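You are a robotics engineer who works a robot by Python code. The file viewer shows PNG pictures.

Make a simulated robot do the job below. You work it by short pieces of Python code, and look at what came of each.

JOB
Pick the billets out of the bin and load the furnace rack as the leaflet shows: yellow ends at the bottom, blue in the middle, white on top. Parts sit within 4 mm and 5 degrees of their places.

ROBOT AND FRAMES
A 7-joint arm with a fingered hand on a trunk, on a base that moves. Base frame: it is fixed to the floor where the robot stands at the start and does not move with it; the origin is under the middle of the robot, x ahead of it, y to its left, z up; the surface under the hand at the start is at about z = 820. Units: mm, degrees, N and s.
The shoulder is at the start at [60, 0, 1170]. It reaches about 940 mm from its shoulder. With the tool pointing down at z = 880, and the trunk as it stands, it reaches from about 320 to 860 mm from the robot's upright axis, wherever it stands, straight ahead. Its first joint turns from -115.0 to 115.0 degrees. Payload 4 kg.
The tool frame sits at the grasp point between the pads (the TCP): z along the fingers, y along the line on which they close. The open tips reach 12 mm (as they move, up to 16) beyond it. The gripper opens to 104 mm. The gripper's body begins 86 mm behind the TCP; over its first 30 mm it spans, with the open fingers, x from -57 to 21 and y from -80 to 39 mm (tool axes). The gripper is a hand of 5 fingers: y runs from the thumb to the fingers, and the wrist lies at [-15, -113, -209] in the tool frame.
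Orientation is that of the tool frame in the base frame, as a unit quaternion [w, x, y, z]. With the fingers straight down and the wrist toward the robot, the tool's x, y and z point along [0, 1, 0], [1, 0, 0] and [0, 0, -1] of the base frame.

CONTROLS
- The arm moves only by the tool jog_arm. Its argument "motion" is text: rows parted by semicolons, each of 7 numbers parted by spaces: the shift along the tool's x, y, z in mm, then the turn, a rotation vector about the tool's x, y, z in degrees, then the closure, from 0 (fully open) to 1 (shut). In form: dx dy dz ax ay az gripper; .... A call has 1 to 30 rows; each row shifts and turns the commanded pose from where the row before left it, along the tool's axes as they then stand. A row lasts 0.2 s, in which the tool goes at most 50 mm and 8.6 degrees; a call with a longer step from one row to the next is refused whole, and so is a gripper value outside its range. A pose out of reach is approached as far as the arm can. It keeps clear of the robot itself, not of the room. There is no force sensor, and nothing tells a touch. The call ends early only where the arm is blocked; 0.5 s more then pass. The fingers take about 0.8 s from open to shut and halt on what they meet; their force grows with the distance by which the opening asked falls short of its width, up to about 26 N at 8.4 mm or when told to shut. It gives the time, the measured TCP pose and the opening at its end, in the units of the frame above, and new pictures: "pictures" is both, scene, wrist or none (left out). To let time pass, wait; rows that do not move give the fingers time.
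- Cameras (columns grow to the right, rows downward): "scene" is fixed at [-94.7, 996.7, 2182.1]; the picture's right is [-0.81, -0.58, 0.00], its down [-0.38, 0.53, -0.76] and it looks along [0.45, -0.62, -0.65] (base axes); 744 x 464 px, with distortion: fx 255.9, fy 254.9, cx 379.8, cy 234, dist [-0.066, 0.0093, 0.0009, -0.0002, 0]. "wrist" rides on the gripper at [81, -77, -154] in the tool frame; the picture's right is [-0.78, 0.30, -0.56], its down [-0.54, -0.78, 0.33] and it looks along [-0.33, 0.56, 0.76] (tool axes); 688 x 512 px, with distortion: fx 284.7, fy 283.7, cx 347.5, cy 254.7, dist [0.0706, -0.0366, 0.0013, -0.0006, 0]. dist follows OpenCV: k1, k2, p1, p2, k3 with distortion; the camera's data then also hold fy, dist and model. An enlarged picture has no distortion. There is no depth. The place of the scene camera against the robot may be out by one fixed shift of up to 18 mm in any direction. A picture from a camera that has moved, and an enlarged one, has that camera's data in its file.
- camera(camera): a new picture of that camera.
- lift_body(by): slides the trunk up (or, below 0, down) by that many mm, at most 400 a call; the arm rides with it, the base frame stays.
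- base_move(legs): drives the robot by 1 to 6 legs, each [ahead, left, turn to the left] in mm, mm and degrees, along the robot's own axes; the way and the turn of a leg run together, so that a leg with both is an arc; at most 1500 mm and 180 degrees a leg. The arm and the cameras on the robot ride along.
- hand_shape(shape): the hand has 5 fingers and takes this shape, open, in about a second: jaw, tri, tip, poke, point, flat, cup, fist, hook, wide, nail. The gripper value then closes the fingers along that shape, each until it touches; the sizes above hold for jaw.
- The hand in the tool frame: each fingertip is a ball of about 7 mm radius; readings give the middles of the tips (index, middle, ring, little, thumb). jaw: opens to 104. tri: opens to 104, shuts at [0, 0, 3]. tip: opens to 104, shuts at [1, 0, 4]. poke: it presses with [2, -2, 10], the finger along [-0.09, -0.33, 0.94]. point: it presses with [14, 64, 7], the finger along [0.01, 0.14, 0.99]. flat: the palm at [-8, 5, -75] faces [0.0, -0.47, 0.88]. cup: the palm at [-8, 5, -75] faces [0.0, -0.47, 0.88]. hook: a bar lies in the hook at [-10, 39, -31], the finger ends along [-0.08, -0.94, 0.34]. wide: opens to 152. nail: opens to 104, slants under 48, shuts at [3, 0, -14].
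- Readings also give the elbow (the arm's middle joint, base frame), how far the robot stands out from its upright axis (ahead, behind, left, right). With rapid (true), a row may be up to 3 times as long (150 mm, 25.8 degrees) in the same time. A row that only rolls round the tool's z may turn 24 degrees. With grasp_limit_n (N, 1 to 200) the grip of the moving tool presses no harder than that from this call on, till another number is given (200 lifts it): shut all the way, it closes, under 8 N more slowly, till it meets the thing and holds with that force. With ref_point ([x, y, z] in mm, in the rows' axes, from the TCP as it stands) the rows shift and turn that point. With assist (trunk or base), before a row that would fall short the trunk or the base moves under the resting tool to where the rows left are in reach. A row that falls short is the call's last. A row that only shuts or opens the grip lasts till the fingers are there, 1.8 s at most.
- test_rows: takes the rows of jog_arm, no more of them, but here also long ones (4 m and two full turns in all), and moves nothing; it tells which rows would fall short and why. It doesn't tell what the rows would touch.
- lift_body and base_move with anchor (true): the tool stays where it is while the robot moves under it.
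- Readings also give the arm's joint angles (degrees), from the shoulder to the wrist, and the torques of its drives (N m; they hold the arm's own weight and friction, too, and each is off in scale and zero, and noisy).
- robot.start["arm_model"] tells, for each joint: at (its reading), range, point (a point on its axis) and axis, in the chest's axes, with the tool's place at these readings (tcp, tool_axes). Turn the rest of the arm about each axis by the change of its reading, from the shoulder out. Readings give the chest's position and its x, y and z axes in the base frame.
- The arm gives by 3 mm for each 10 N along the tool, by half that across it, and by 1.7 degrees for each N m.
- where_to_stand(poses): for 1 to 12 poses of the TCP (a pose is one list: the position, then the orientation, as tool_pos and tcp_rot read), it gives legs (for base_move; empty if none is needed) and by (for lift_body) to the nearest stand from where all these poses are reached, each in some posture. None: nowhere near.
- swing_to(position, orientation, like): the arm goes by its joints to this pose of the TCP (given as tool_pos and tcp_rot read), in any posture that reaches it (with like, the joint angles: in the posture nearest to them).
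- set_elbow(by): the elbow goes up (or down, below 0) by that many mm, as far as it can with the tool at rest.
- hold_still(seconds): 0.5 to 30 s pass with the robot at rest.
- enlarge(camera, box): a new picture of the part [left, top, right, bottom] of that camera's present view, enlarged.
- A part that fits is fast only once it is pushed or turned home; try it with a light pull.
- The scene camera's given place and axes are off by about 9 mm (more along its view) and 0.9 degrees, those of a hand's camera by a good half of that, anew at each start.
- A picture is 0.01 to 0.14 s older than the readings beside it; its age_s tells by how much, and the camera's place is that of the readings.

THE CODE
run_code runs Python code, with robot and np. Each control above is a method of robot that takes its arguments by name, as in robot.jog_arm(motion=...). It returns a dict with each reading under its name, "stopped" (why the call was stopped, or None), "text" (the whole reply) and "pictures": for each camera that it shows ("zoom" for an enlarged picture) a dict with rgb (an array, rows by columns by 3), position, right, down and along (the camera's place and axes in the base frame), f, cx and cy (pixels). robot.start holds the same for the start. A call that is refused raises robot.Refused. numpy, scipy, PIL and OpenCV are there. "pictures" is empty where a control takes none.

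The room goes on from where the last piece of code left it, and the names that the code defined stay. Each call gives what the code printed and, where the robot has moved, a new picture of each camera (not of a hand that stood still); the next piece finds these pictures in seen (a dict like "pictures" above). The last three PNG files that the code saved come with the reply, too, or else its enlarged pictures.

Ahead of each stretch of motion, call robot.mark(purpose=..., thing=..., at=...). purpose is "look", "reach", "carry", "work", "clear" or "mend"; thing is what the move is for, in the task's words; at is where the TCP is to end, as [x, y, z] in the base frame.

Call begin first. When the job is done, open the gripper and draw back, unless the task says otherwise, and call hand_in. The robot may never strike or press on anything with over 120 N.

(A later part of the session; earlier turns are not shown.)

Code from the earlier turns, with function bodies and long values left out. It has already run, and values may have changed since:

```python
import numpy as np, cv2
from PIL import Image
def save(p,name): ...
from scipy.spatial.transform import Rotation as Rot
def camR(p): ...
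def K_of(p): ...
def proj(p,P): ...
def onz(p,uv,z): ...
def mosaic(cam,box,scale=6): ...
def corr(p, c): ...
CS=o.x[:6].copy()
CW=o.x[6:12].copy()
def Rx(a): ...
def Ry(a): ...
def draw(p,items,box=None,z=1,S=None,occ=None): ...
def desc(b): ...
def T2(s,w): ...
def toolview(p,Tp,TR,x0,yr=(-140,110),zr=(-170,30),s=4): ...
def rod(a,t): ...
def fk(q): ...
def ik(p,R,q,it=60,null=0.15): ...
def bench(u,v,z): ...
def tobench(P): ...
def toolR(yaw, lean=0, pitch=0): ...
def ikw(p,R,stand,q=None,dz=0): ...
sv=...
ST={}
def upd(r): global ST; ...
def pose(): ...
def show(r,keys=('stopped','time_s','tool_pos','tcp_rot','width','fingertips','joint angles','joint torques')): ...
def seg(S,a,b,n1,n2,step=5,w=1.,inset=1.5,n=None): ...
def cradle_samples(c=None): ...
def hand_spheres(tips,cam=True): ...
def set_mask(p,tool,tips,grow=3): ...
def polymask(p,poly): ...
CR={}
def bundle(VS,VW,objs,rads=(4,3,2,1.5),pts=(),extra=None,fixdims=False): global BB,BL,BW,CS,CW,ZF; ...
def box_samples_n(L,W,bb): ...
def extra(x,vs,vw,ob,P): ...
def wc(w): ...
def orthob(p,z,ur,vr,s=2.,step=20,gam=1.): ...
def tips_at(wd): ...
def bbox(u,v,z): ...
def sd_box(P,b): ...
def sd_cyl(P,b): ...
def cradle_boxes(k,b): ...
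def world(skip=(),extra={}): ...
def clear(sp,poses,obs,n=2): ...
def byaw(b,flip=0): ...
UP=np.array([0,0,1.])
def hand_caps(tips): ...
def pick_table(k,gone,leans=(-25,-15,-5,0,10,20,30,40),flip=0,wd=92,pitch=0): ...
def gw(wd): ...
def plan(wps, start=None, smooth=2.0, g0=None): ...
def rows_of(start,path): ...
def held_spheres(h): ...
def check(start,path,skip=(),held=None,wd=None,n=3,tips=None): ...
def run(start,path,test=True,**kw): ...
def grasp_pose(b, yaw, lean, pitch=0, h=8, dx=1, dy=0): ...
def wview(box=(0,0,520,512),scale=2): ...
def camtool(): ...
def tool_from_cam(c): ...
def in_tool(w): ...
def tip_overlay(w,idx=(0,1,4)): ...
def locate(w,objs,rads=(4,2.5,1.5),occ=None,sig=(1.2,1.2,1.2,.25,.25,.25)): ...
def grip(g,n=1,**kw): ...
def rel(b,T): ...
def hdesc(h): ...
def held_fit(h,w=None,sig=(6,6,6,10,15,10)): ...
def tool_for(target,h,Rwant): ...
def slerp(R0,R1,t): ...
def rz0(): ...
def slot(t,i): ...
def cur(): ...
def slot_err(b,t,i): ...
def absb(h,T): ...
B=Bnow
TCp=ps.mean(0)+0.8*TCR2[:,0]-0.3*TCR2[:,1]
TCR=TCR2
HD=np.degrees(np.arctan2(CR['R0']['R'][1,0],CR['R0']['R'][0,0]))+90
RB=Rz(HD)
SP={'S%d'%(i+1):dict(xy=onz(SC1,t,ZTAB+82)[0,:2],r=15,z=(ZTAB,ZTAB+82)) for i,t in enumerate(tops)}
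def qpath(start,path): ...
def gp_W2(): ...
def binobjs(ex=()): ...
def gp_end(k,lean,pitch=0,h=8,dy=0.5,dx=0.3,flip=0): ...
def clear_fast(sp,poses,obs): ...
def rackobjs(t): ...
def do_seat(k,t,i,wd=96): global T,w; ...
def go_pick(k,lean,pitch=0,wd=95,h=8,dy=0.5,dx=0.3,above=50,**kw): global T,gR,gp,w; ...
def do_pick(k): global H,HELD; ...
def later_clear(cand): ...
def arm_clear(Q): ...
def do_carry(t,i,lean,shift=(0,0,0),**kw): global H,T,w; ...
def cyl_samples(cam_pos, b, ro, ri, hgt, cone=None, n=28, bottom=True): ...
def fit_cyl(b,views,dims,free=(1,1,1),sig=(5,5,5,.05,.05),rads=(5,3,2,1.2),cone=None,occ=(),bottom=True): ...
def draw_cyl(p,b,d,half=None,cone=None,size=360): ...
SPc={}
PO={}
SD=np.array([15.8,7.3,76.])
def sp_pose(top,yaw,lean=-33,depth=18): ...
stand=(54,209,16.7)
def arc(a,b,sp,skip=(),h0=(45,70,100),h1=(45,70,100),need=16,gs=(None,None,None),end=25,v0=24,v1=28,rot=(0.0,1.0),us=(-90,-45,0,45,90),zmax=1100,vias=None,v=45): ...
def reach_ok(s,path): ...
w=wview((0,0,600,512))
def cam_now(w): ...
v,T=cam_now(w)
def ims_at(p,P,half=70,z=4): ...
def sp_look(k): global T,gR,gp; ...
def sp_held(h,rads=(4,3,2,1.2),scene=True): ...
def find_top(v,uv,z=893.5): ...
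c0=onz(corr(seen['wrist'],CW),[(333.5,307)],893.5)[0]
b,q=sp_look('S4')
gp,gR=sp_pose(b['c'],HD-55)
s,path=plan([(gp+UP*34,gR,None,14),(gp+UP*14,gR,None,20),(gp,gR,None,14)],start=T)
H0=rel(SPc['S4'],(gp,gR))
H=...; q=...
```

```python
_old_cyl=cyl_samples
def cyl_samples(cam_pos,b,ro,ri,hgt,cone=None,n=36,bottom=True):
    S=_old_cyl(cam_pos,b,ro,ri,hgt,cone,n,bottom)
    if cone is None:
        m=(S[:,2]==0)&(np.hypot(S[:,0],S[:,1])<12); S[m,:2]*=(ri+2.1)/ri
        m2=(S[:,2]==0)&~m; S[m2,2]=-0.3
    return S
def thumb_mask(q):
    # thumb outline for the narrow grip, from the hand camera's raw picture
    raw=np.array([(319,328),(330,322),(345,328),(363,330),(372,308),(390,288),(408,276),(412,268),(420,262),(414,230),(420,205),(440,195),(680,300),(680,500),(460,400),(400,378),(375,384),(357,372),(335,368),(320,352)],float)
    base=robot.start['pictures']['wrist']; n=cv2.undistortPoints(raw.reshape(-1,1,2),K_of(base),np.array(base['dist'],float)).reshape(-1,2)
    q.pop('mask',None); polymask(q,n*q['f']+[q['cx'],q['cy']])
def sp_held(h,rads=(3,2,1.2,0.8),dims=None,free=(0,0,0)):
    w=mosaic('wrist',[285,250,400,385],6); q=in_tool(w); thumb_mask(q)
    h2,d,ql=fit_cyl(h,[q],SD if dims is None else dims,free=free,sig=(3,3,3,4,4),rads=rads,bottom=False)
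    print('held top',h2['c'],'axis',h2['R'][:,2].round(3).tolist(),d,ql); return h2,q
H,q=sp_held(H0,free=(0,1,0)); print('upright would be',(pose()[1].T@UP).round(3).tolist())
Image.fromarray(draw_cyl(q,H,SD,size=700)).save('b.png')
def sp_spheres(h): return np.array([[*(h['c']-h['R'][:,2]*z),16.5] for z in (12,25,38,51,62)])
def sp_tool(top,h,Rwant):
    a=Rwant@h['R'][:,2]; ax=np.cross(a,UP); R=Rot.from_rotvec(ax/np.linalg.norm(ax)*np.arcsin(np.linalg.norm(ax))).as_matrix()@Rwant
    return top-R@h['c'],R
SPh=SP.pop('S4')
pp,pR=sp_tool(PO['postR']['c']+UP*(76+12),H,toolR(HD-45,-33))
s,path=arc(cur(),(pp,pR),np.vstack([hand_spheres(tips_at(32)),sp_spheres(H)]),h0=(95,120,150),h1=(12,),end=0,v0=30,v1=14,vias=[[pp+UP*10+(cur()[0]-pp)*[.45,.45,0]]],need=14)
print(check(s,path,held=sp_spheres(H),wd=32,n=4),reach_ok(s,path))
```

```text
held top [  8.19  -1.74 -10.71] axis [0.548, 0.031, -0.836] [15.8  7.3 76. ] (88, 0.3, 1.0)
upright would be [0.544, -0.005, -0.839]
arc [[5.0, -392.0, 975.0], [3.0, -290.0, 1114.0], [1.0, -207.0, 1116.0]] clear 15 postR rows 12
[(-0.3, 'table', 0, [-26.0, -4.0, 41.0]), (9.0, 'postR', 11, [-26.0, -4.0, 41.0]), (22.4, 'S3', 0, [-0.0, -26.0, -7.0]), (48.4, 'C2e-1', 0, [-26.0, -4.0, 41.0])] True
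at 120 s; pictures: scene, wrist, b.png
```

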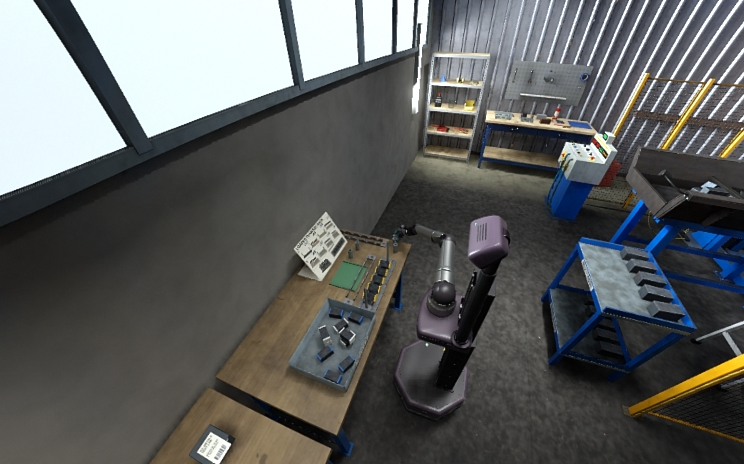

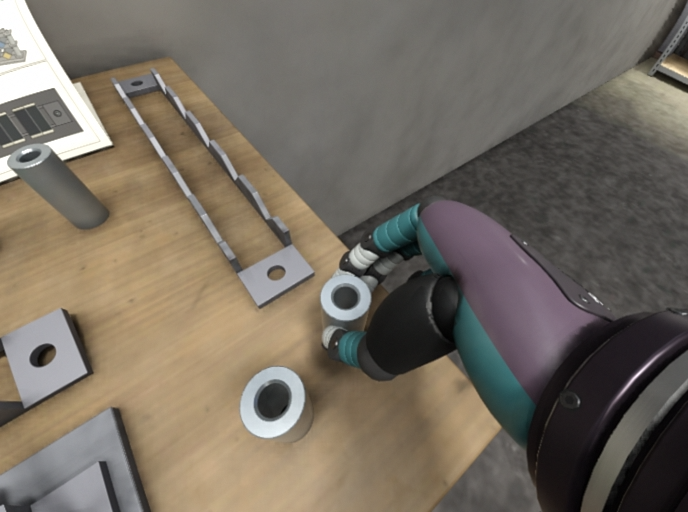

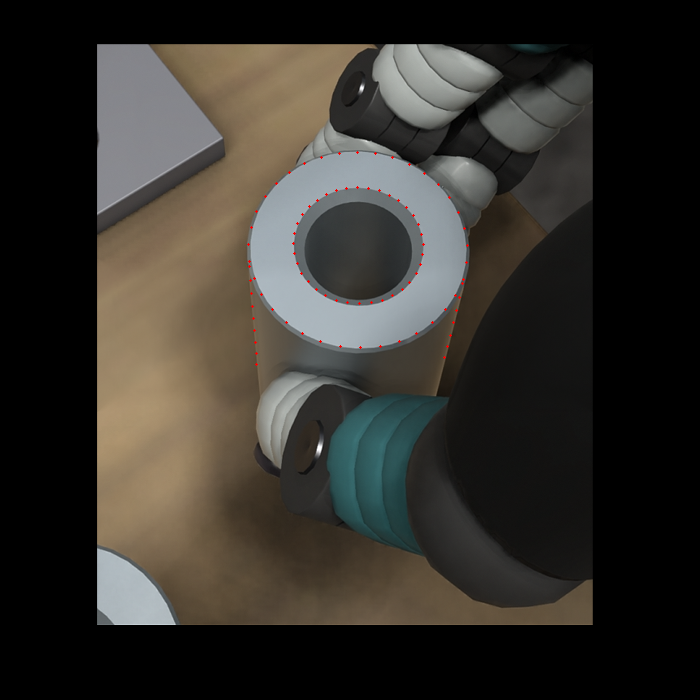

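```python
H=dict(c=H['c'],R=H0['R'])
pp,pR=sp_tool(PO['postR']['c']+UP*(76+12),H,toolR(HD-45,-33))
s,path=arc(cur(),(pp,pR),np.vstack([hand_spheres(tips_at(32)),sp_spheres(H)]),h0=(95,120,150),h1=(12,),end=0,v0=30,v1=14,vias=[[pp+UP*12+(cur()[0]-pp)*[.4,.4,0]]],need=14)
robot.mark(purpose='carry',thing='spacer',at=(pp-UP*205).tolist())
r=run(s,path); print(r['fingertips'])
def scene_at(P,hw=30,hh=24):
    u=proj(corr(robot.start['pictures']['scene'],CS),P)[0]
    return corr(mosaic('scene',[int(u[0]-62),int(u[1]-38),int(u[0]+61),int(u[1]+38)]),CS)
def sp_hover(k):
    global H,T,w,sv,Sp
    H,q=sp_held(H); w=wview(); 
    ob={j:CR[j] for j in CR}; ob.update({j:b for j,b in B.items()})
    T=locate(w,ob)
    sv=scene_at(PO[k]['c']+UP*30); set_mask(sv,T,ST['fingertips'],grow=1)
    v=wc(w); thumb_mask(v); qq=dict(q); qq['position']=v['position']; qq['right'],qq['down'],qq['along']=camR(v).T
    Sp,d,ql=fit_cyl(absb(H,T),[sv,qq],SD,free=(0,0,0),sig=(3,3,3,4,4),rads=(3,2,1.2))
    S1_,d,ql1=fit_cyl(absb(H,T),[sv],SD,free=(0,0,0),sig=(1,1,1,4,4),rads=(3,2,1.2))
    po,d,ql2=fit_cyl(PO[k],[sv],(6.85,2.7,110),free=(0,0,0),cone=22,rads=(3,2,1.2),sig=(1,1,.3,.05,.05))
    for n,b in (('wrist',absb(H,T)),('both',Sp),('scene',S1_)):
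        print(n,'bottom-post',((b['c']-b['R'][:,2]*76-PO[k]['c'])@RB).round(1),'tilt',np.degrees(b['R'][:,2]@RB)[:2].round(1))
    print('post',((po['c']-PO[k]['c'])@RB).round(1),ql,ql1,ql2)
    Image.fromarray(np.hstack([draw_cyl(sv,Sp,SD,size=600),draw_cyl(qq,Sp,SD,size=600)])).save('a.png'); Image.fromarray(draw(v,ob)).save('b.png')
sp_hover('postR')
```

```text
arc [[5.0, -392.0, 975.0], [2.0, -281.0, 1116.0], [0.0, -207.0, 1116.0]] clear 15 postR rows 12
t=123.1 rows=12 stopped=None pos=[ 631.8  -56.8 1102.4] err=[ 1.4 -1.1 -1.1] [-0.2 -0.1 -0.2] deg width=18.5 q=[97, 48, 58, 88, -6, 26, -1]
[[9.3, 13.3, 4.9], [-8.1, 15.6, 4.2], [-24.9, -5.4, -65.2], [-36.6, -5.1, -70.2], [0.7, -23.9, 2.4]]
held top [  7.69  -1.5  -10.36] axis [0.527, 0.043, -0.849] [15.8  7.3 76. ] (91, 0.23, 0.97)
locate n=1497 med=0.32 in=0.91 dv=[-0.1   0.19  0.04 -0.01 -0.08  0.04] tool-reading=[-0.95  0.55 -0.35] [0.18 0.05 0.03]
wrist bottom-post [-0.9  2.4 10. ] tilt [ 0.9 -2.5]
both bottom-post [0.7 1.5 9.8] tilt [-0.3 -1.9]
scene bottom-post [ 1.   0.1 10.1] tilt [ 0.2 -0.7]
post [-0.4  0.9 -0.1] (145, 0.43, 0.81) (50, 0.34, 0.9) (43, 0.19, 0.95)
at 123 s; pictures: scene, wrist, a.png, b.png
```

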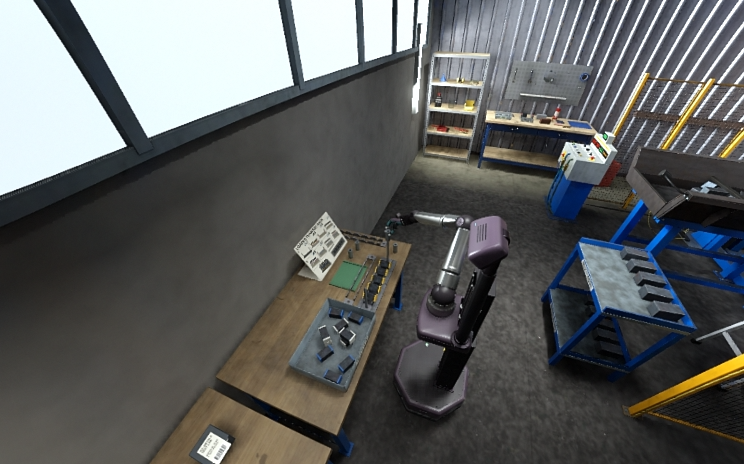

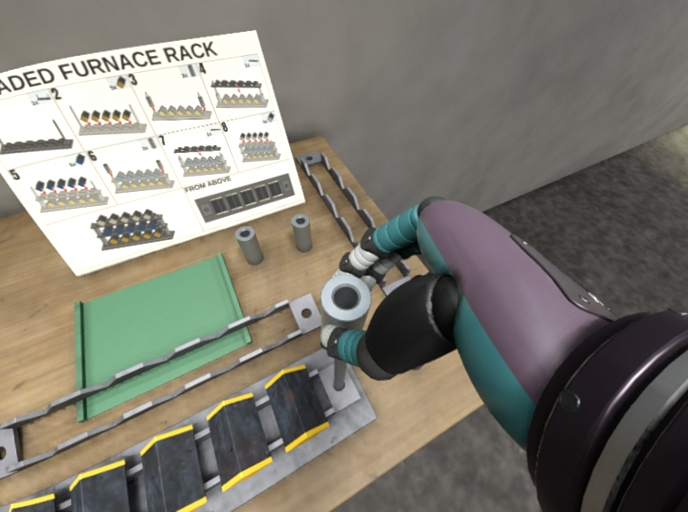

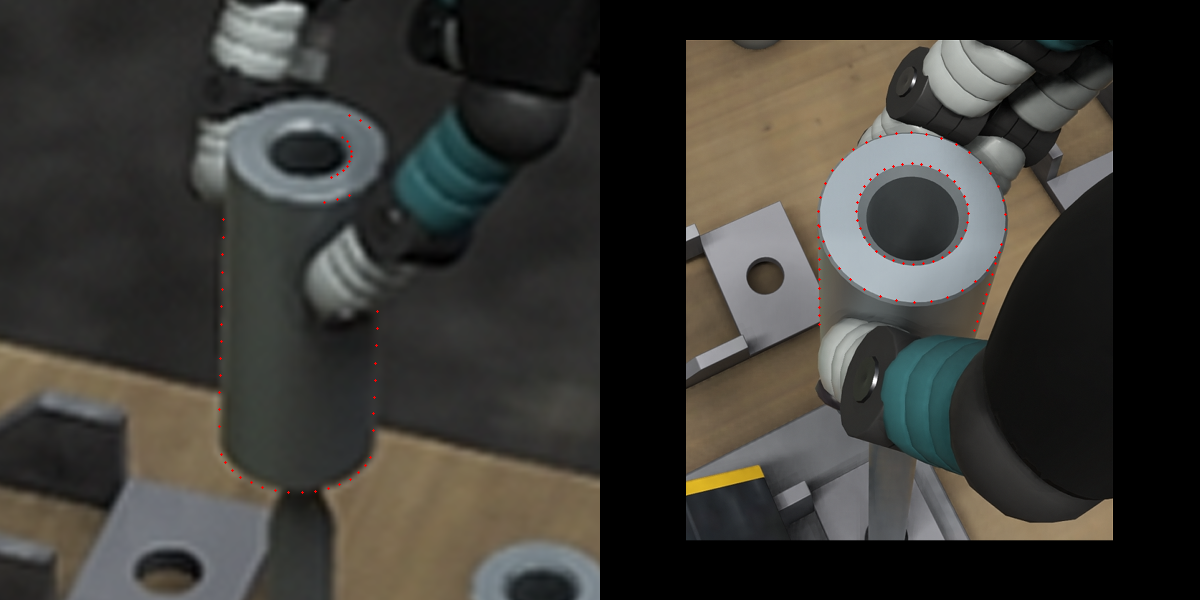

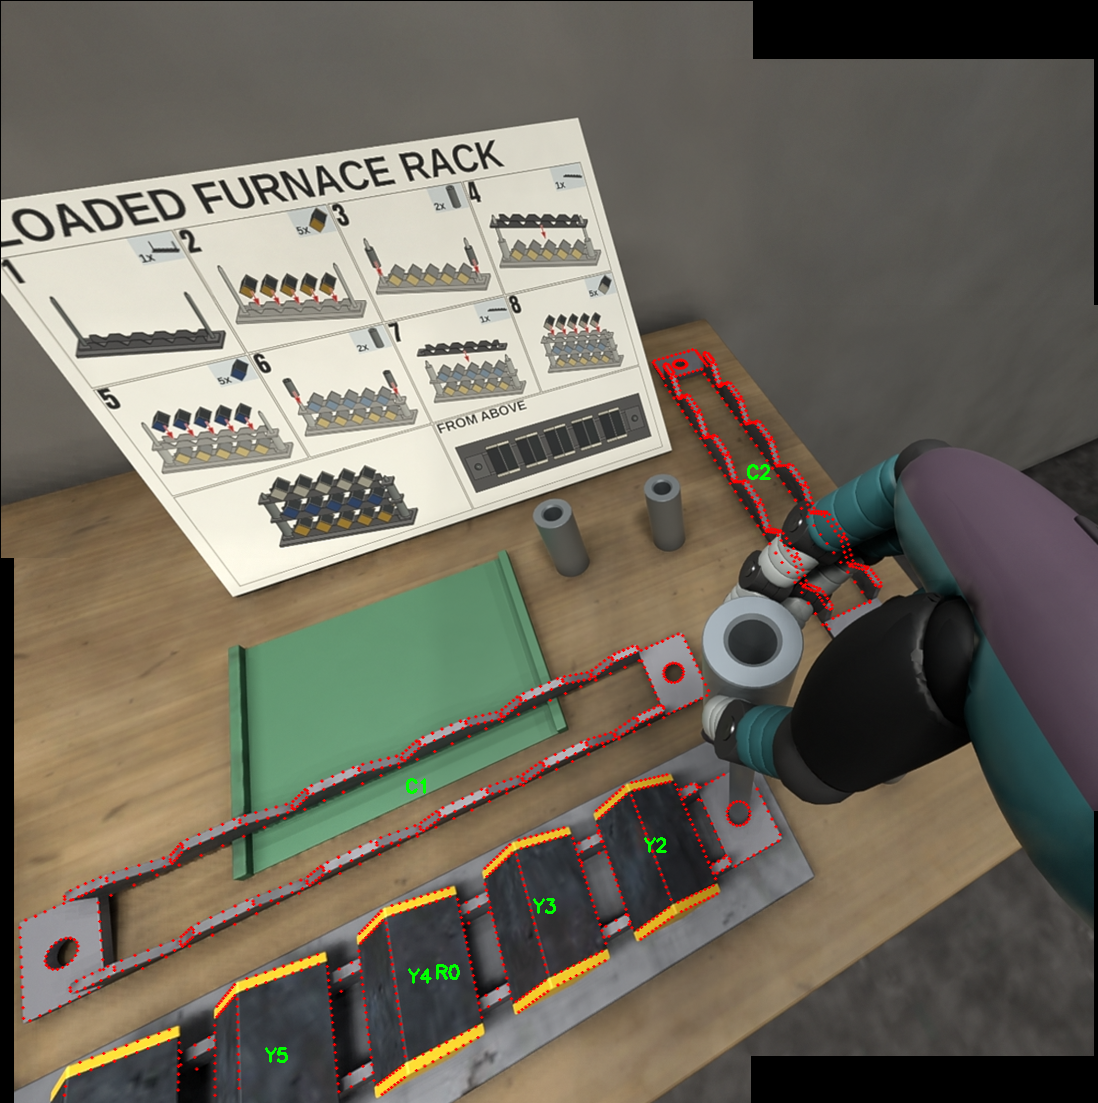

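```python
def est_spacer(k,off,tilt,dz):
    a=RB@np.r_[np.radians(tilt),1]; a/=np.linalg.norm(a); ax=np.cross(UP,a)
    return dict(c=PO[k]['c']+RB@np.r_[off,dz]+a*76,R=Rot.from_rotvec(ax).as_matrix())
Hs=rel(est_spacer('postR',(0.8,0.5),(-0.1,-1.0),10),T); Hw=dict(H)
def sp_at(k,zb,Rw): return sp_tool(np.r_[PO[k]['c'][:2],zb+76],Hs,Rw)
p1,R1=sp_at('postR',1033,T[1]); p2,R2=sp_at('postR',1005,T[1]); p3,R3=sp_at('postR',945,T[1])
s,path=plan([(p1,R1,None,5),(p2,R2,None,9),(p3,R3,None,16)],start=T,smooth=1.5); r=run(s,path); print(r['fingertips'],r['joint torques'])
H,q=sp_held(H); print('slip',H['c']-Hw['c'])
```

```text
t=125.5 rows=10 stopped=None pos=[ 630.9  -56.2 1008.8] err=[ 0.9 -0.3  0.7] [-0.3  0.   0.1] deg width=18.1 q=[94, 57, 53, 92, -9, 16, -6]
[[9.1, 14.2, 5.1], [-7.8, 15.6, 4.7], [-24.9, -5.4, -65.2], [-36.6, -5.1, -70.2], [0.4, -23.6, 3.2]] [0.01, -18.76, 6.4, -4.72, 0.26, -0.46, 0.01]
held top [ 7.06 -0.84 -9.97] axis [0.526, 0.035, -0.85] [15.8  7.3 76. ] (91, 0.21, 0.99)
slip [-0.63  0.66  0.39]
at 126 s; pictures: scene, wrist, 437_zoom.png, 438_zoom.png, 439_zoom.png
```

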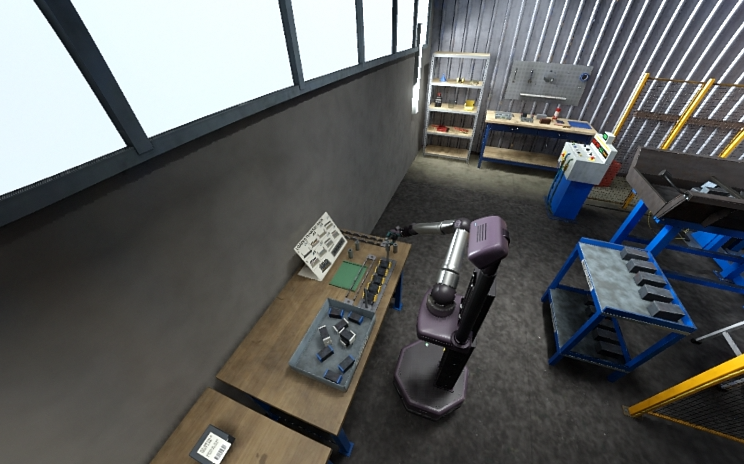

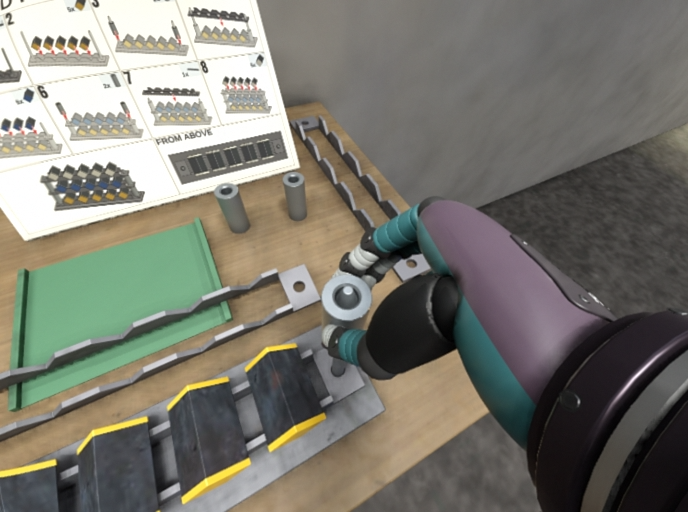

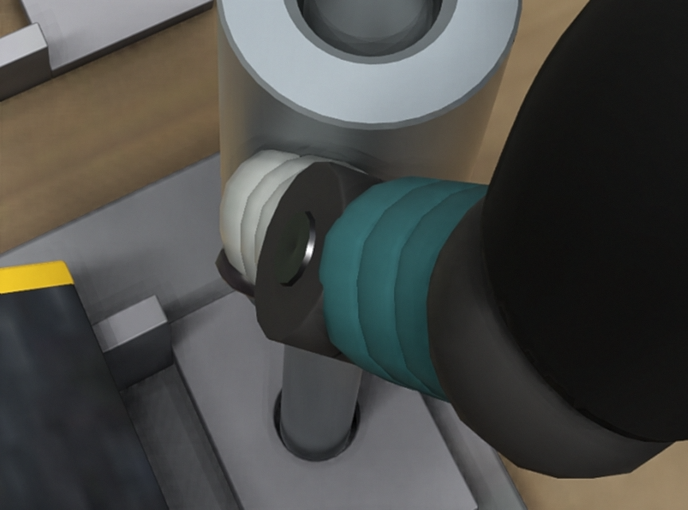

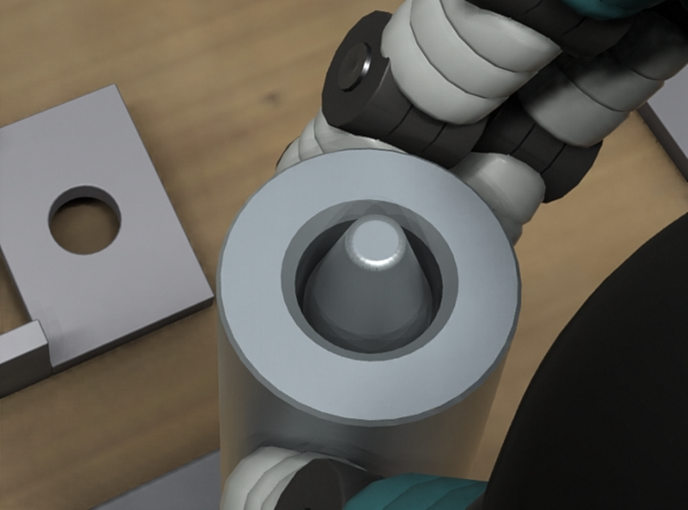

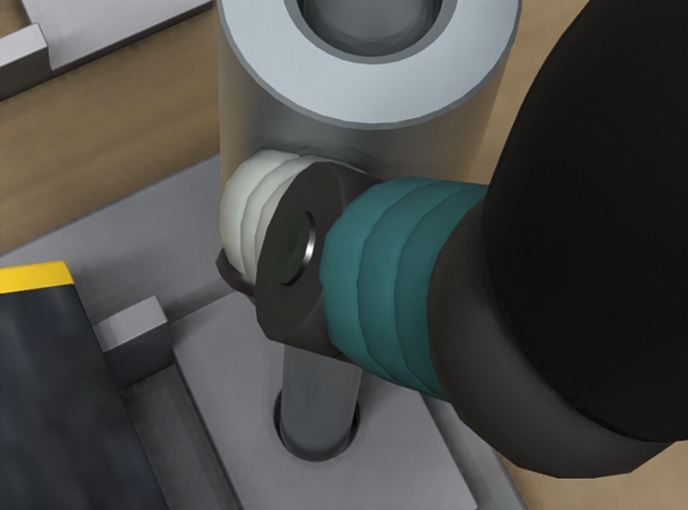

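```python
T=(p3,R3); zb=rz0()+8
p4,R4=sp_at('postR',zb+14,R3); p5,R5=sp_at('postR',zb-1.5,R3)
s,path=plan([(p4,R4,None,22),(p5,R5,None,8)],start=T,smooth=1.6); print(check(s,path,wd=30,n=3)); r=run(s,path); print(r['fingertips'],r['joint torques'])
H,q=sp_held(H); print('slip',H['c']-Hw['c'])
robot.mark(purpose='clear',thing='spacer',at=p5.tolist())
r=grip(gw(54),2)
SP['S4']=dict(xy=PO['postR']['c'][:2],r=16,z=(zb,zb+76)); SPc['S4']=dict(c=np.r_[PO['postR']['c'][:2],zb+76],R=np.eye(3))
w=wview(); T=locate(w,{**CR,**B}); H,q=sp_held(H); print('spacer top',tobench(absb(H,T)['c']))
Image.fromarray(draw_cyl(q,H,SD,size=600)).save('a.png')
sv=scene_at(SPc['S3']['c']); b,d,ql=fit_cyl(SPc['S3'],[sv],SD,free=(0,0,0),sig=(4,4,.3,.05,.05)); print('S3',b['c']-SPc['S3']['c'],ql); save(sv,'b.png')
```

```text
[(6.7, 'postR', 0, [-0.0, -24.0, -2.0]), (26.8, 'Y2', 7, [-0.0, -22.0, 2.0]), (31.6, 'R0t-15', 7, [-0.0, -22.0, 2.0])]
t=127.5 rows=8 stopped=None pos=[630.4 -56.7 898.8] err=[ 0.4 -0.8  1.4] [-0.2  0.1  0.2] deg width=17.7 q=[92, 72, 50, 89, -13, 8, -13]
[[9.1, 14.2, 5.1], [-7.8, 15.6, 4.7], [-24.9, -5.4, -65.2], [-36.6, -5.1, -70.2], [1.3, -22.0, 3.3]] [0.14, -19.22, 6.12, -3.47, 0.08, -0.52, -0.05]
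held top [  7.12  -0.4  -10.03] axis [0.532, 0.054, -0.845] [15.8  7.3 76. ] (73, 0.29, 0.97)
slip [-0.57  1.1   0.33]
grip t=129.0 55.3 [[9.7, 34.3, 4.6], [-7.7, 35.6, 3.5], [-25.6, -6.4, -56.2], [-37.0, -6.5, -63.2], [0.2, -35.5, 3.1]] [629.7, -56.6, 898.3] None
locate n=1090 med=0.44 in=0.83 dv=[ 0.73 -0.57  0.1  -0.02 -0.1   0.02] tool-reading=[-1.28  1.41 -0.94] [ 0.11 -0.05 -0.12]
held top [  8.47   0.62 -10.32] axis [0.538, 0.054, -0.841] [15.8  7.3 76. ] (78, 0.28, 0.96)
spacer top [   0.11 -204.7   910.61]
S3 [ 1.01 -0.6   0.02] (81, 0.64, 0.73)
at 129 s; pictures: scene, wrist, a.png, b.png
```

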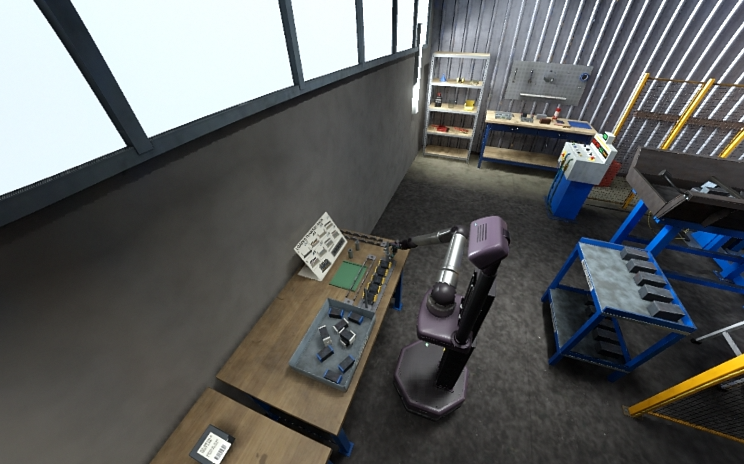

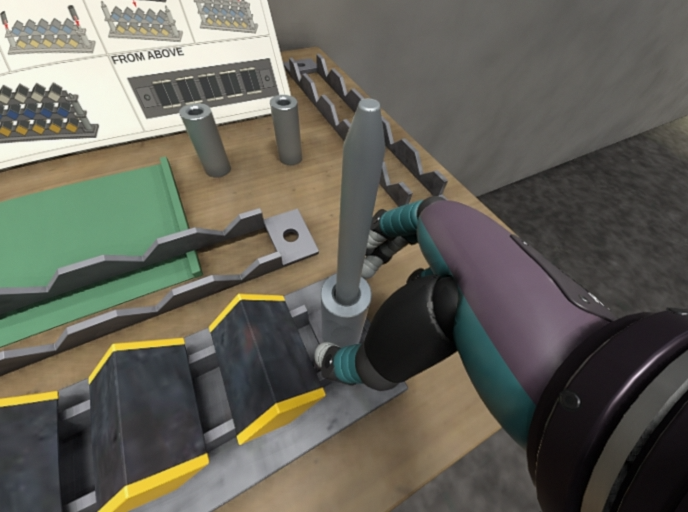

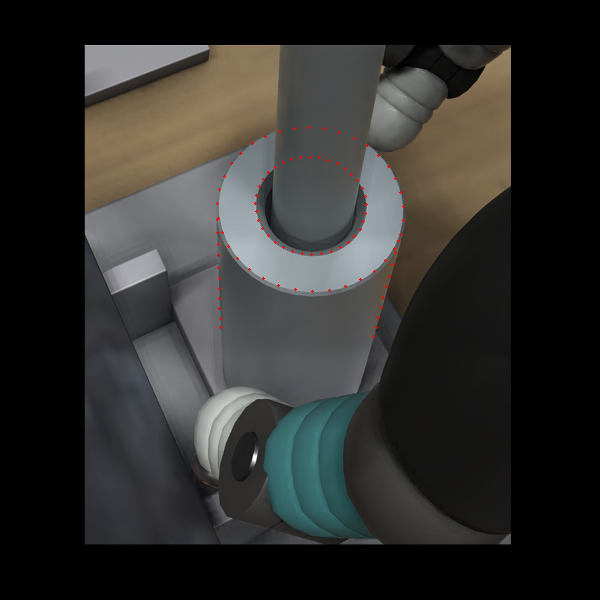

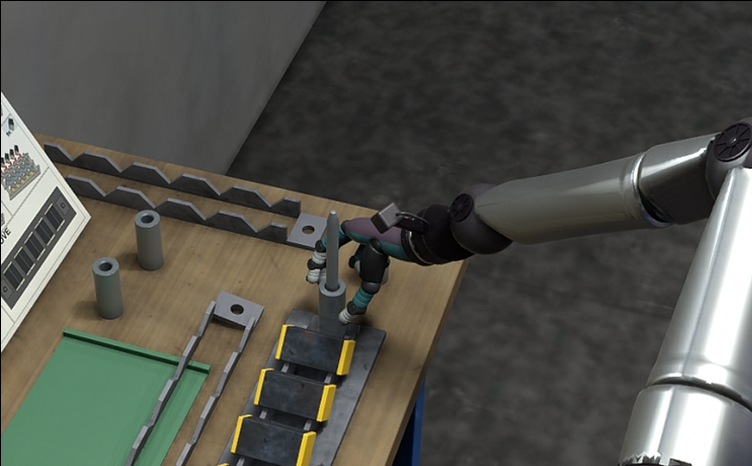

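```python
ZS1=911.0
gp,gR=sp_pose(SPc['S3']['c'],HD-42,lean=-31,depth=15)
p,R=T; back=-R[:,0]*[1,1,0]; back/=np.linalg.norm(back)
s,path=plan([(p+back*38+UP*22,R,None,20),(gp+UP*55+(p+back*38-gp)*[.15,.15,0],gR,None,32),(gp+UP*42,gR,None,20)],start=T)
print(check(s,path,wd=55,n=4))
robot.mark(purpose='reach',thing='spacer',at=gp.tolist())
r=run(s,path)
b,q=sp_look('S3')
for dy in (10,25,40):
    p,R=sp_pose(np.r_[PO['postL']['c'][:2],ZS1],HD+dy,lean=-31,depth=14); q_,e=ikw(p,R,stand)
    print(dy,[c[:2] for c in clear(hand_spheres(tips_at(54)),[(p+UP*h,R) for h in (0,20,50,80,110)],world(),3)],q_.round(0),round(e))
```

```text
[(11.4, 'S4', 0, [8.0, 35.0, -1.0]), (17.7, 'postR', 0, [-0.0, -26.0, -48.0]), (20.5, 'S3', 5, [-10.0, 36.0, 4.0]), (21.8, 'Y2', 0, [-0.0, -35.0, 2.0])]
t=131.1 rows=8 stopped=None pos=[ 646.7 -178.9  924.8] err=[-0.3 -1.1  1.4] [ 0.1 -0.4 -0.1] deg width=55.3 q=[92, 79, 56, 61, -16, 33, -20]
S3 moved [ 0.66 -0.17 -1.32] (79, 0.3, 0.91)
10 [(7.9, 'Y1'), (14.4, 'postL'), (32.0, 'R0t10')] [ 68.  67.  52. 116.   2.   6. -44.] 0
25 [(12.0, 'Y1'), (14.4, 'postL'), (27.8, 'wR')] [ 59.  62.  44. 108.  22.  24. -69.] 0
40 [(14.4, 'postL'), (17.6, 'Y1'), (21.0, 'wR')] [ 50.  61.  36.  99.  23.  39. -76.] 0
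at 131 s; pictures: scene, wrist, a.png
```

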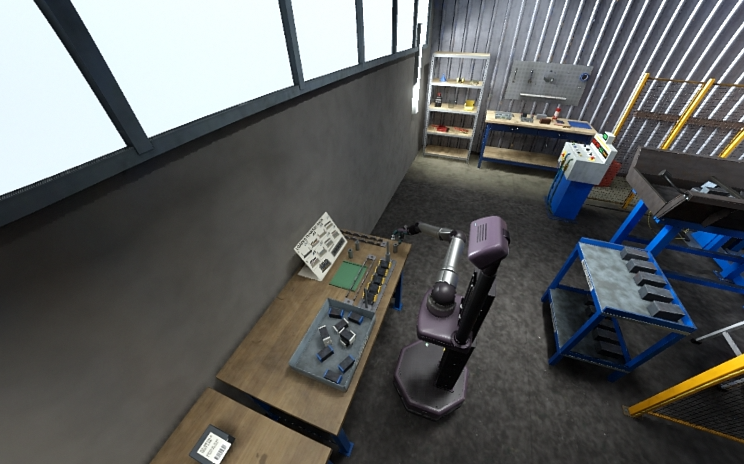

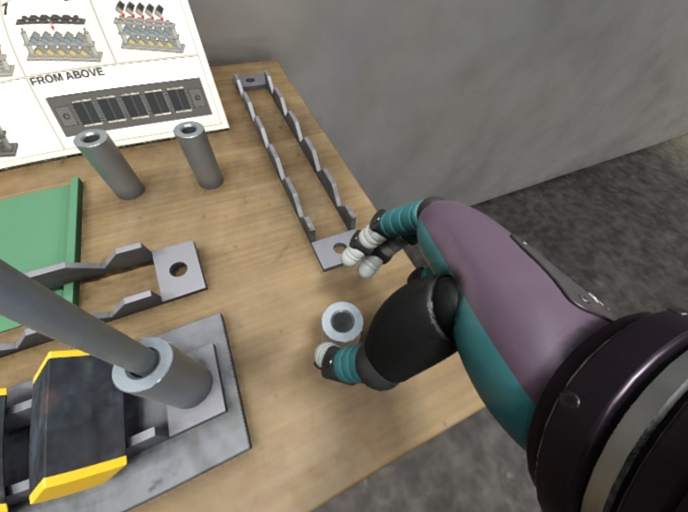

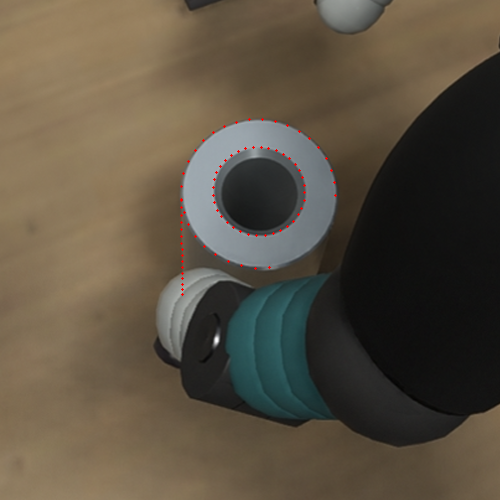

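```python
SPc['S3']=b; gp,gR=sp_pose(b['c'],HD-42,lean=-31,depth=16)
def sp_pick(k):
    global H,H0,Hw0
    s,path=plan([(gp+UP*16,gR,None,22),(gp,gR,None,14)],start=T); r=run(s,path)
    H0=rel(SPc[k],(gp,gR)); Hw0,q=sp_held(H0); print('expected',H0['c'],H0['R'][:,2].round(3).tolist())
    if np.linalg.norm(Hw0['c']-H0['c'])>4: Image.fromarray(draw_cyl(q,Hw0,SD,size=600)).save('b.png'); return False
    r=grip(1.0,3,grasp_limit_n=18); H,q=sp_held(Hw0); Image.fromarray(draw_cyl(q,H,SD,size=600)).save('b.png')
    if 14<r['width']<34: SP.pop(k); return True
    return False
def unbias(H):
    # the hand camera's fit of the standing spacer gives its tilt bias
    a=H['R'][:,2]-(Hw0['R'][:,2]-H0['R'][:,2]); a/=np.linalg.norm(a); ax=np.cross(H0['R'][:,2],a)
    return dict(c=H['c'],R=Rot.from_rotvec(ax).as_matrix()@H0['R'])
if sp_pick('S3'):
    Hu=unbias(H); pp,pR=sp_tool(PO['postL']['c']+UP*(76+12),Hu,toolR(HD+25,-31))
    s,path=arc(cur(),(pp,pR),np.vstack([hand_spheres(tips_at(32)),sp_spheres(H)]),h0=(60,100,150),h1=(12,),end=0,v0=30,v1=14,need=14,
      vias=[[bench(u,-205,z),bench(u*.3,100,1112)] for u in(-20,-60,-80,70) for z in (1010,1050,1090,1120)])
    print(check(s,path,held=sp_spheres(H),wd=32,n=4)); print(qpath(s,path)[::4])
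    if reach_ok(s,path):
        robot.mark(purpose='carry',thing='spacer',at=(pp-UP*205).tolist())
        r=run(s,path,test=False); sp_hover('postL')
        Sp_=absb(unbias(H),T); print('unbiased',((Sp_['c']-Sp_['R'][:,2]*76-PO['postL']['c'])@RB).round(1),np.degrees(Sp_['R'][:,2]@RB)[:2].round(1))
```

```text
t=132.4 rows=5 stopped=None pos=[ 647.1 -178.2  880.2] err=[-0.5 -0.2  1.2] [-0.2  0.1  0. ] deg width=55.3 q=[91, 84, 55, 59, -16, 31, -22]
held top [  8.3   -0.36 -10.73] axis [0.517, 0.029, -0.856] [15.8  7.3 76. ] (94, 0.3, 0.99)
expected [  8.24  -0.8  -10.41] [0.515, -0.0, -0.857]
grip t=134.6 23.4 [[9.0, 15.1, 4.6], [-8.8, 16.1, 3.8], [-24.0, -6.7, -61.1], [-35.8, -7.2, -65.7], [-0.4, -24.2, 3.3]] [647.2, -178.0, 880.2] None
held top [  7.53  -0.27 -10.24] axis [0.51, 0.022, -0.86] [15.8  7.3 76. ] (93, 0.19, 0.98)
arc [[-18.0, -329.0, 939.0], [-60.0, -205.0, 1050.0], [-18.0, 100.0, 1112.0], [1.0, 204.0, 1116.0]] clear 15 postL rows 18
[(-1.0, 'table', 0, [-24.0, -2.0, 43.0]), (9.0, 'postL', 17, [-24.0, -2.0, 43.0]), (17.6, 'postR', 6, [8.0, 23.0, 3.0]), (48.7, 'S4', 4, [-24.0, -2.0, 43.0])]
[[ 91  83  54  59 -15  31 -22   0]
 [ 98  68  57  74 -10  38 -25   0]
 [102  54  65  93  -3  44 -32   0]
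 [ 94  45  72 105   3  44 -34   0]
 [ 76  43  72 107   5  42 -33   0]]
t=138.7 rows=18 stopped=None pos=[ 513.9  337.  1106. ] err=[ 0.8 -0.4  1.6] [-0.2 -0.1 -0.1] deg width=21.3 q=[79, 52, 81, 107, -11, 42, -20]
held top [  6.42  -0.67 -12.13] axis [0.446, 0.045, -0.894] [15.8  7.3 76. ] (96, 0.34, 0.97)
locate n=1549 med=0.44 in=0.90 dv=[ 0.61  0.26 -1.69  0.1  -0.02 -0.15] tool-reading=[-1.11 -1.45 -1.58] [ 0.01  0.1  -0.05]
wrist bottom-post [-6.3 -0.7 13.4] tilt [ 4.5 -2.1]
both bottom-post [-5.2  0.  14.1] tilt [ 3.5 -2.9]
scene bottom-post [-4.9  0.3 13.9] tilt [ 3.4 -3.5]
post [-0.3 -0.  -0. ] (180, 0.52, 0.82) (84, 0.46, 0.8) (32, 0.4, 0.84)
unbiased [-4.3  0.4 13.3] [ 3. -3.]
at 139 s; pictures: scene, wrist, a.png, b.png
```

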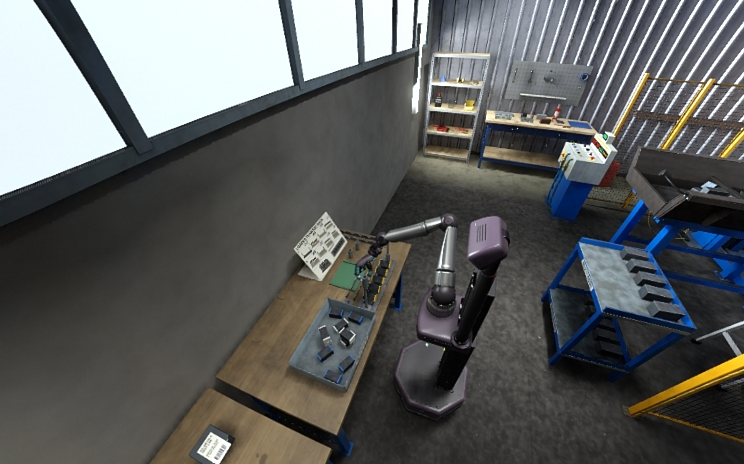

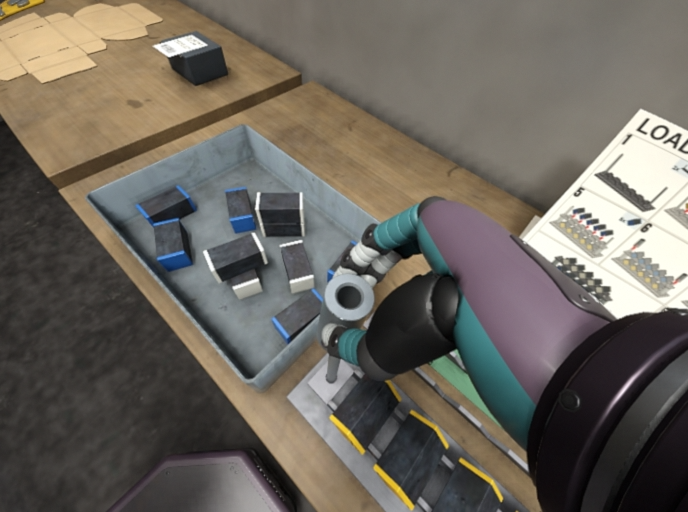

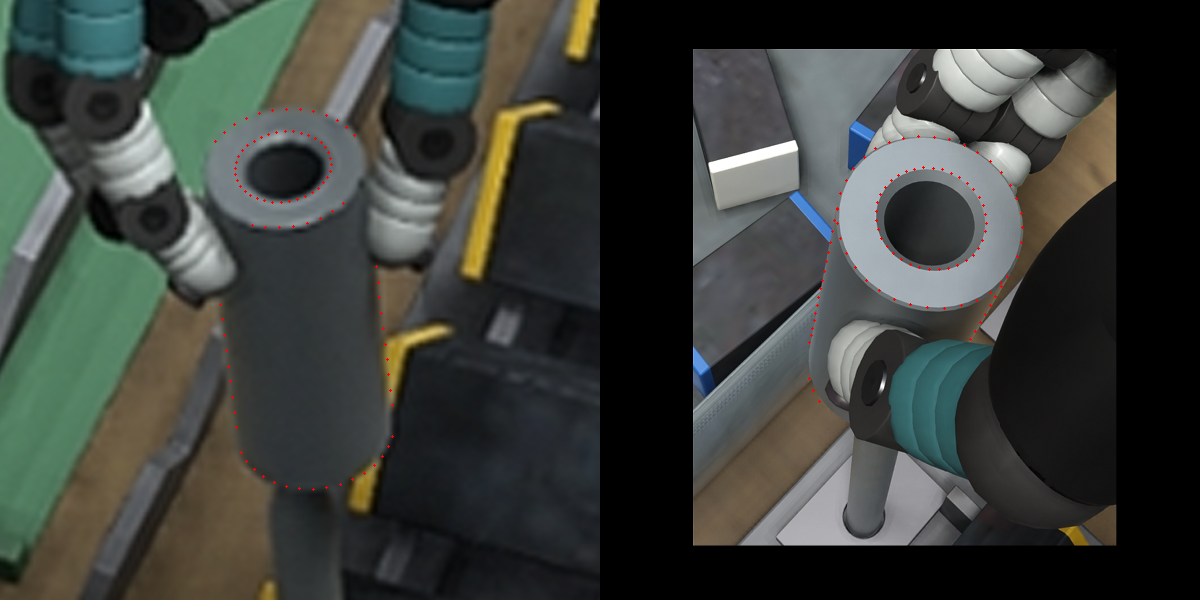

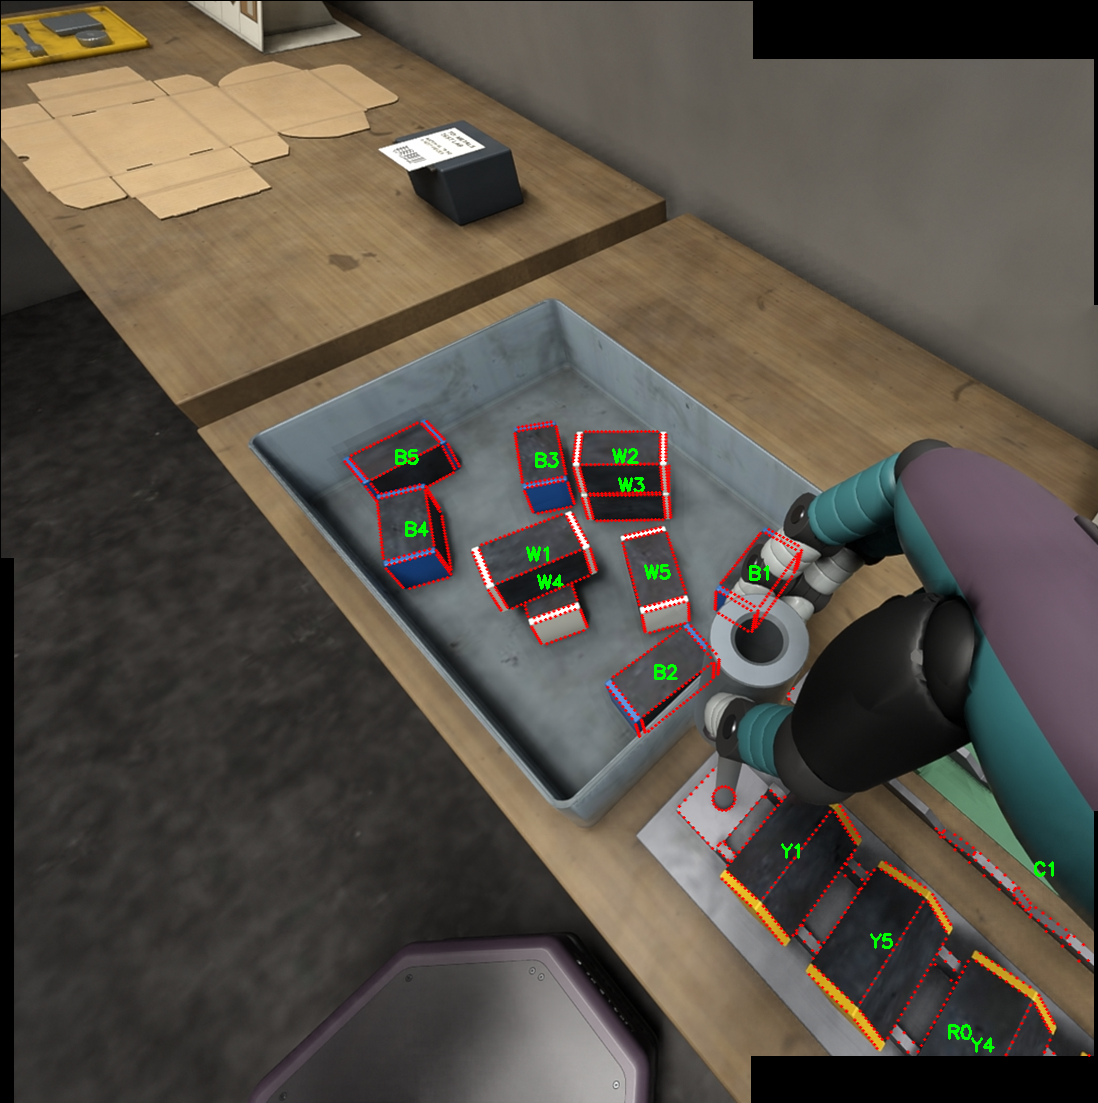

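```python
Hs=rel(est_spacer('postL',(-4.6,0.2),(3.3,-3.1),13.8),T); Hw=dict(H)
p1,R1=sp_at('postL',1036,T[1]); p2,R2=sp_at('postL',1005,T[1]); p3,R3=sp_at('postL',965,T[1])
pz,Rz_=sp_at('postL',zb,T[1])
print([c for c in clear(hand_spheres(tips_at(54)),[(pz+UP*h,Rz_) for h in (0,20,50,80,110)],world(),3)])
s,path=plan([(p1,R1,None,5,3),(p2,R2,None,9),(p3,R3,None,14)],start=T,smooth=1.5); r=run(s,path); print(r['fingertips'],r['joint torques'])
H,q=sp_held(H); print('slip',H['c']-Hw['c']); Image.fromarray(draw_cyl(q,H,SD,size=600)).save('a.png')
```

```text
[(11.3, 'postL', np.int64(0), [-0.0, -26.0, -48.0]), (15.5, 'Y1', np.int64(0), [-43.0, 4.0, -40.0]), (26.2, 'wR', np.int64(0), [8.0, 34.0, 3.0])]
t=141.2 rows=10 stopped=None pos=[ 513.2  341.1 1027. ] err=[0.3 2.2 0.2] [0.3 0.  0.3] deg width=21.0 q=[75, 56, 72, 112, -17, 30, -25]
[[9.0, 15.1, 4.6], [-8.0, 15.6, 3.4], [-24.9, -3.4, -65.5], [-37.2, -5.5, -71.1], [-0.3, -22.9, 3.1]] [-0.59, -13.06, 7.25, -3.81, 0.66, -0.85, 0.04]
held top [  6.25  -0.48 -11.73] axis [0.449, 0.046, -0.892] [15.8  7.3 76. ] (96, 0.31, 0.97)
slip [-0.17  0.19  0.4 ]
at 141 s; pictures: scene, wrist, a.png
```

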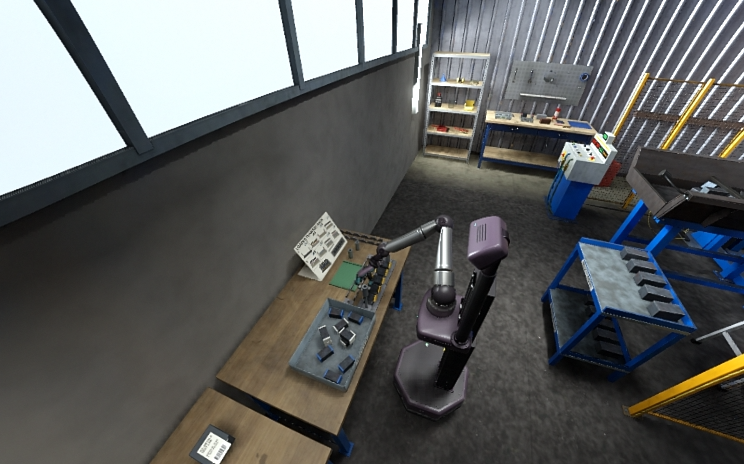

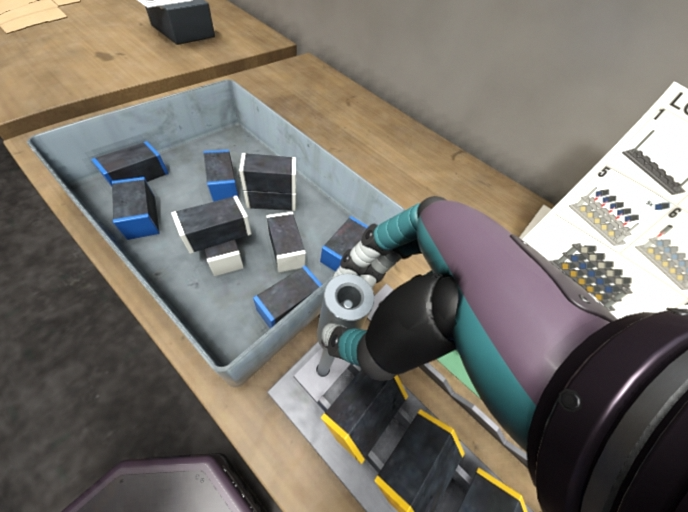

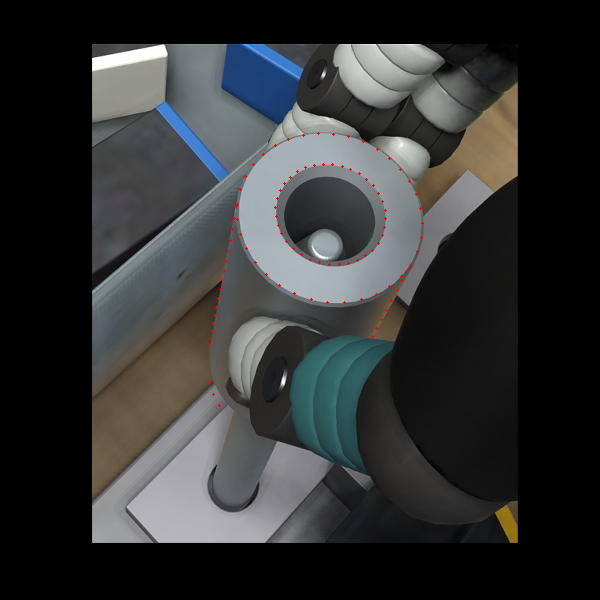

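```python
T=(p3,R3); zb=rz0()+8
p4,R4=sp_at('postL',zb+14,R3); p5,R5=sp_at('postL',zb-1.8,R3)
def more_lean(p,R,a):
    R2=R@Ry(a); c=np.array([0,0,3.3]); return p+R@c-R2@c,R2
print(more_lean(p4,R4,3)[1][2,0],R4[2,0])
pa,Ra=more_lean(*sp_at('postL',925,R3),3); p4,R4=more_lean(p4,R4,3); p5,R5=more_lean(p5,R5,3)
s,path=plan([(pa,Ra,None,18),(p4,R4,None,22),(p5,R5,None,8)],start=T,smooth=1.6); print(check(s,path,wd=30,n=3)); r=run(s,path); print(r['fingertips'],r['joint torques'])
H,q=sp_held(H); print('slip',H['c']-Hw['c'])
robot.mark(purpose='clear',thing='spacer',at=p5.tolist())
r=grip(gw(56),2)
SP['S3']=dict(xy=PO['postL']['c'][:2],r=16,z=(zb,zb+76)); SPc['S3']=dict(c=np.r_[PO['postL']['c'][:2],zb+76],R=np.eye(3))
w=wview(); T=locate(w,{**CR,**B}); H,q=sp_held(H); print('spacer top',tobench(absb(H,T)['c']))
Image.fromarray(draw_cyl(q,H,SD,size=600)).save('a.png')
print(desc(CR['C1']),tobench(CR['C1']['c']))
```

```text
0.48712252239106907 0.44075880763945463
[(7.0, 'postL', 0, [-0.0, -24.0, -2.0]), (10.9, 'Y1', 9, [-43.0, 4.0, -40.0]), (30.4, 'R0t-10', 9, [-0.0, -22.0, 2.0])]
t=143.4 rows=10 stopped=None pos=[512.  341.  897.7] err=[-1.   2.3  2. ] [ 0.3 -0.3  0.3] deg width=21.4 q=[70, 74, 59, 109, -25, 21, -32]
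[[9.0, 15.1, 4.6], [-10.0, 14.9, 2.9], [-24.9, -3.4, -65.5], [-37.2, -5.5, -71.1], [0.8, -23.1, 2.4]] [0.36, -14.74, 5.55, -2.05, -0.03, -0.37, -0.09]
held top [  6.27   0.26 -10.91] axis [0.483, 0.052, -0.874] [15.8  7.3 76. ] (78, 0.24, 0.96)
slip [-0.15  0.93  1.22]
grip t=145.3 57.7 [[9.2, 36.2, 3.8], [-8.8, 36.5, 3.5], [-25.0, -7.9, -56.0], [-36.6, -7.8, -62.0], [-0.7, -37.6, 2.8]] [511.7, 341.5, 896.4] None
locate n=1103 med=0.59 in=0.72 dv=[ 0.98  1.39 -0.85 -0.05 -0.   -0.05] tool-reading=[ 1.36 -2.12 -0.29] [-0.08 -0.07 -0.01]
held top [  7.63   0.17 -12.68] axis [0.487, 0.047, -0.872] [15.8  7.3 76. ] (78, 0.33, 0.99)
spacer top [  0.84 205.86 910.9 ]
c=[689.3 176.2 823.4] yaw=-73.3 pitch=0.0 roll=11.2 [123.3   -1.4  823.38]
at 145 s; pictures: scene, wrist, a.png
```

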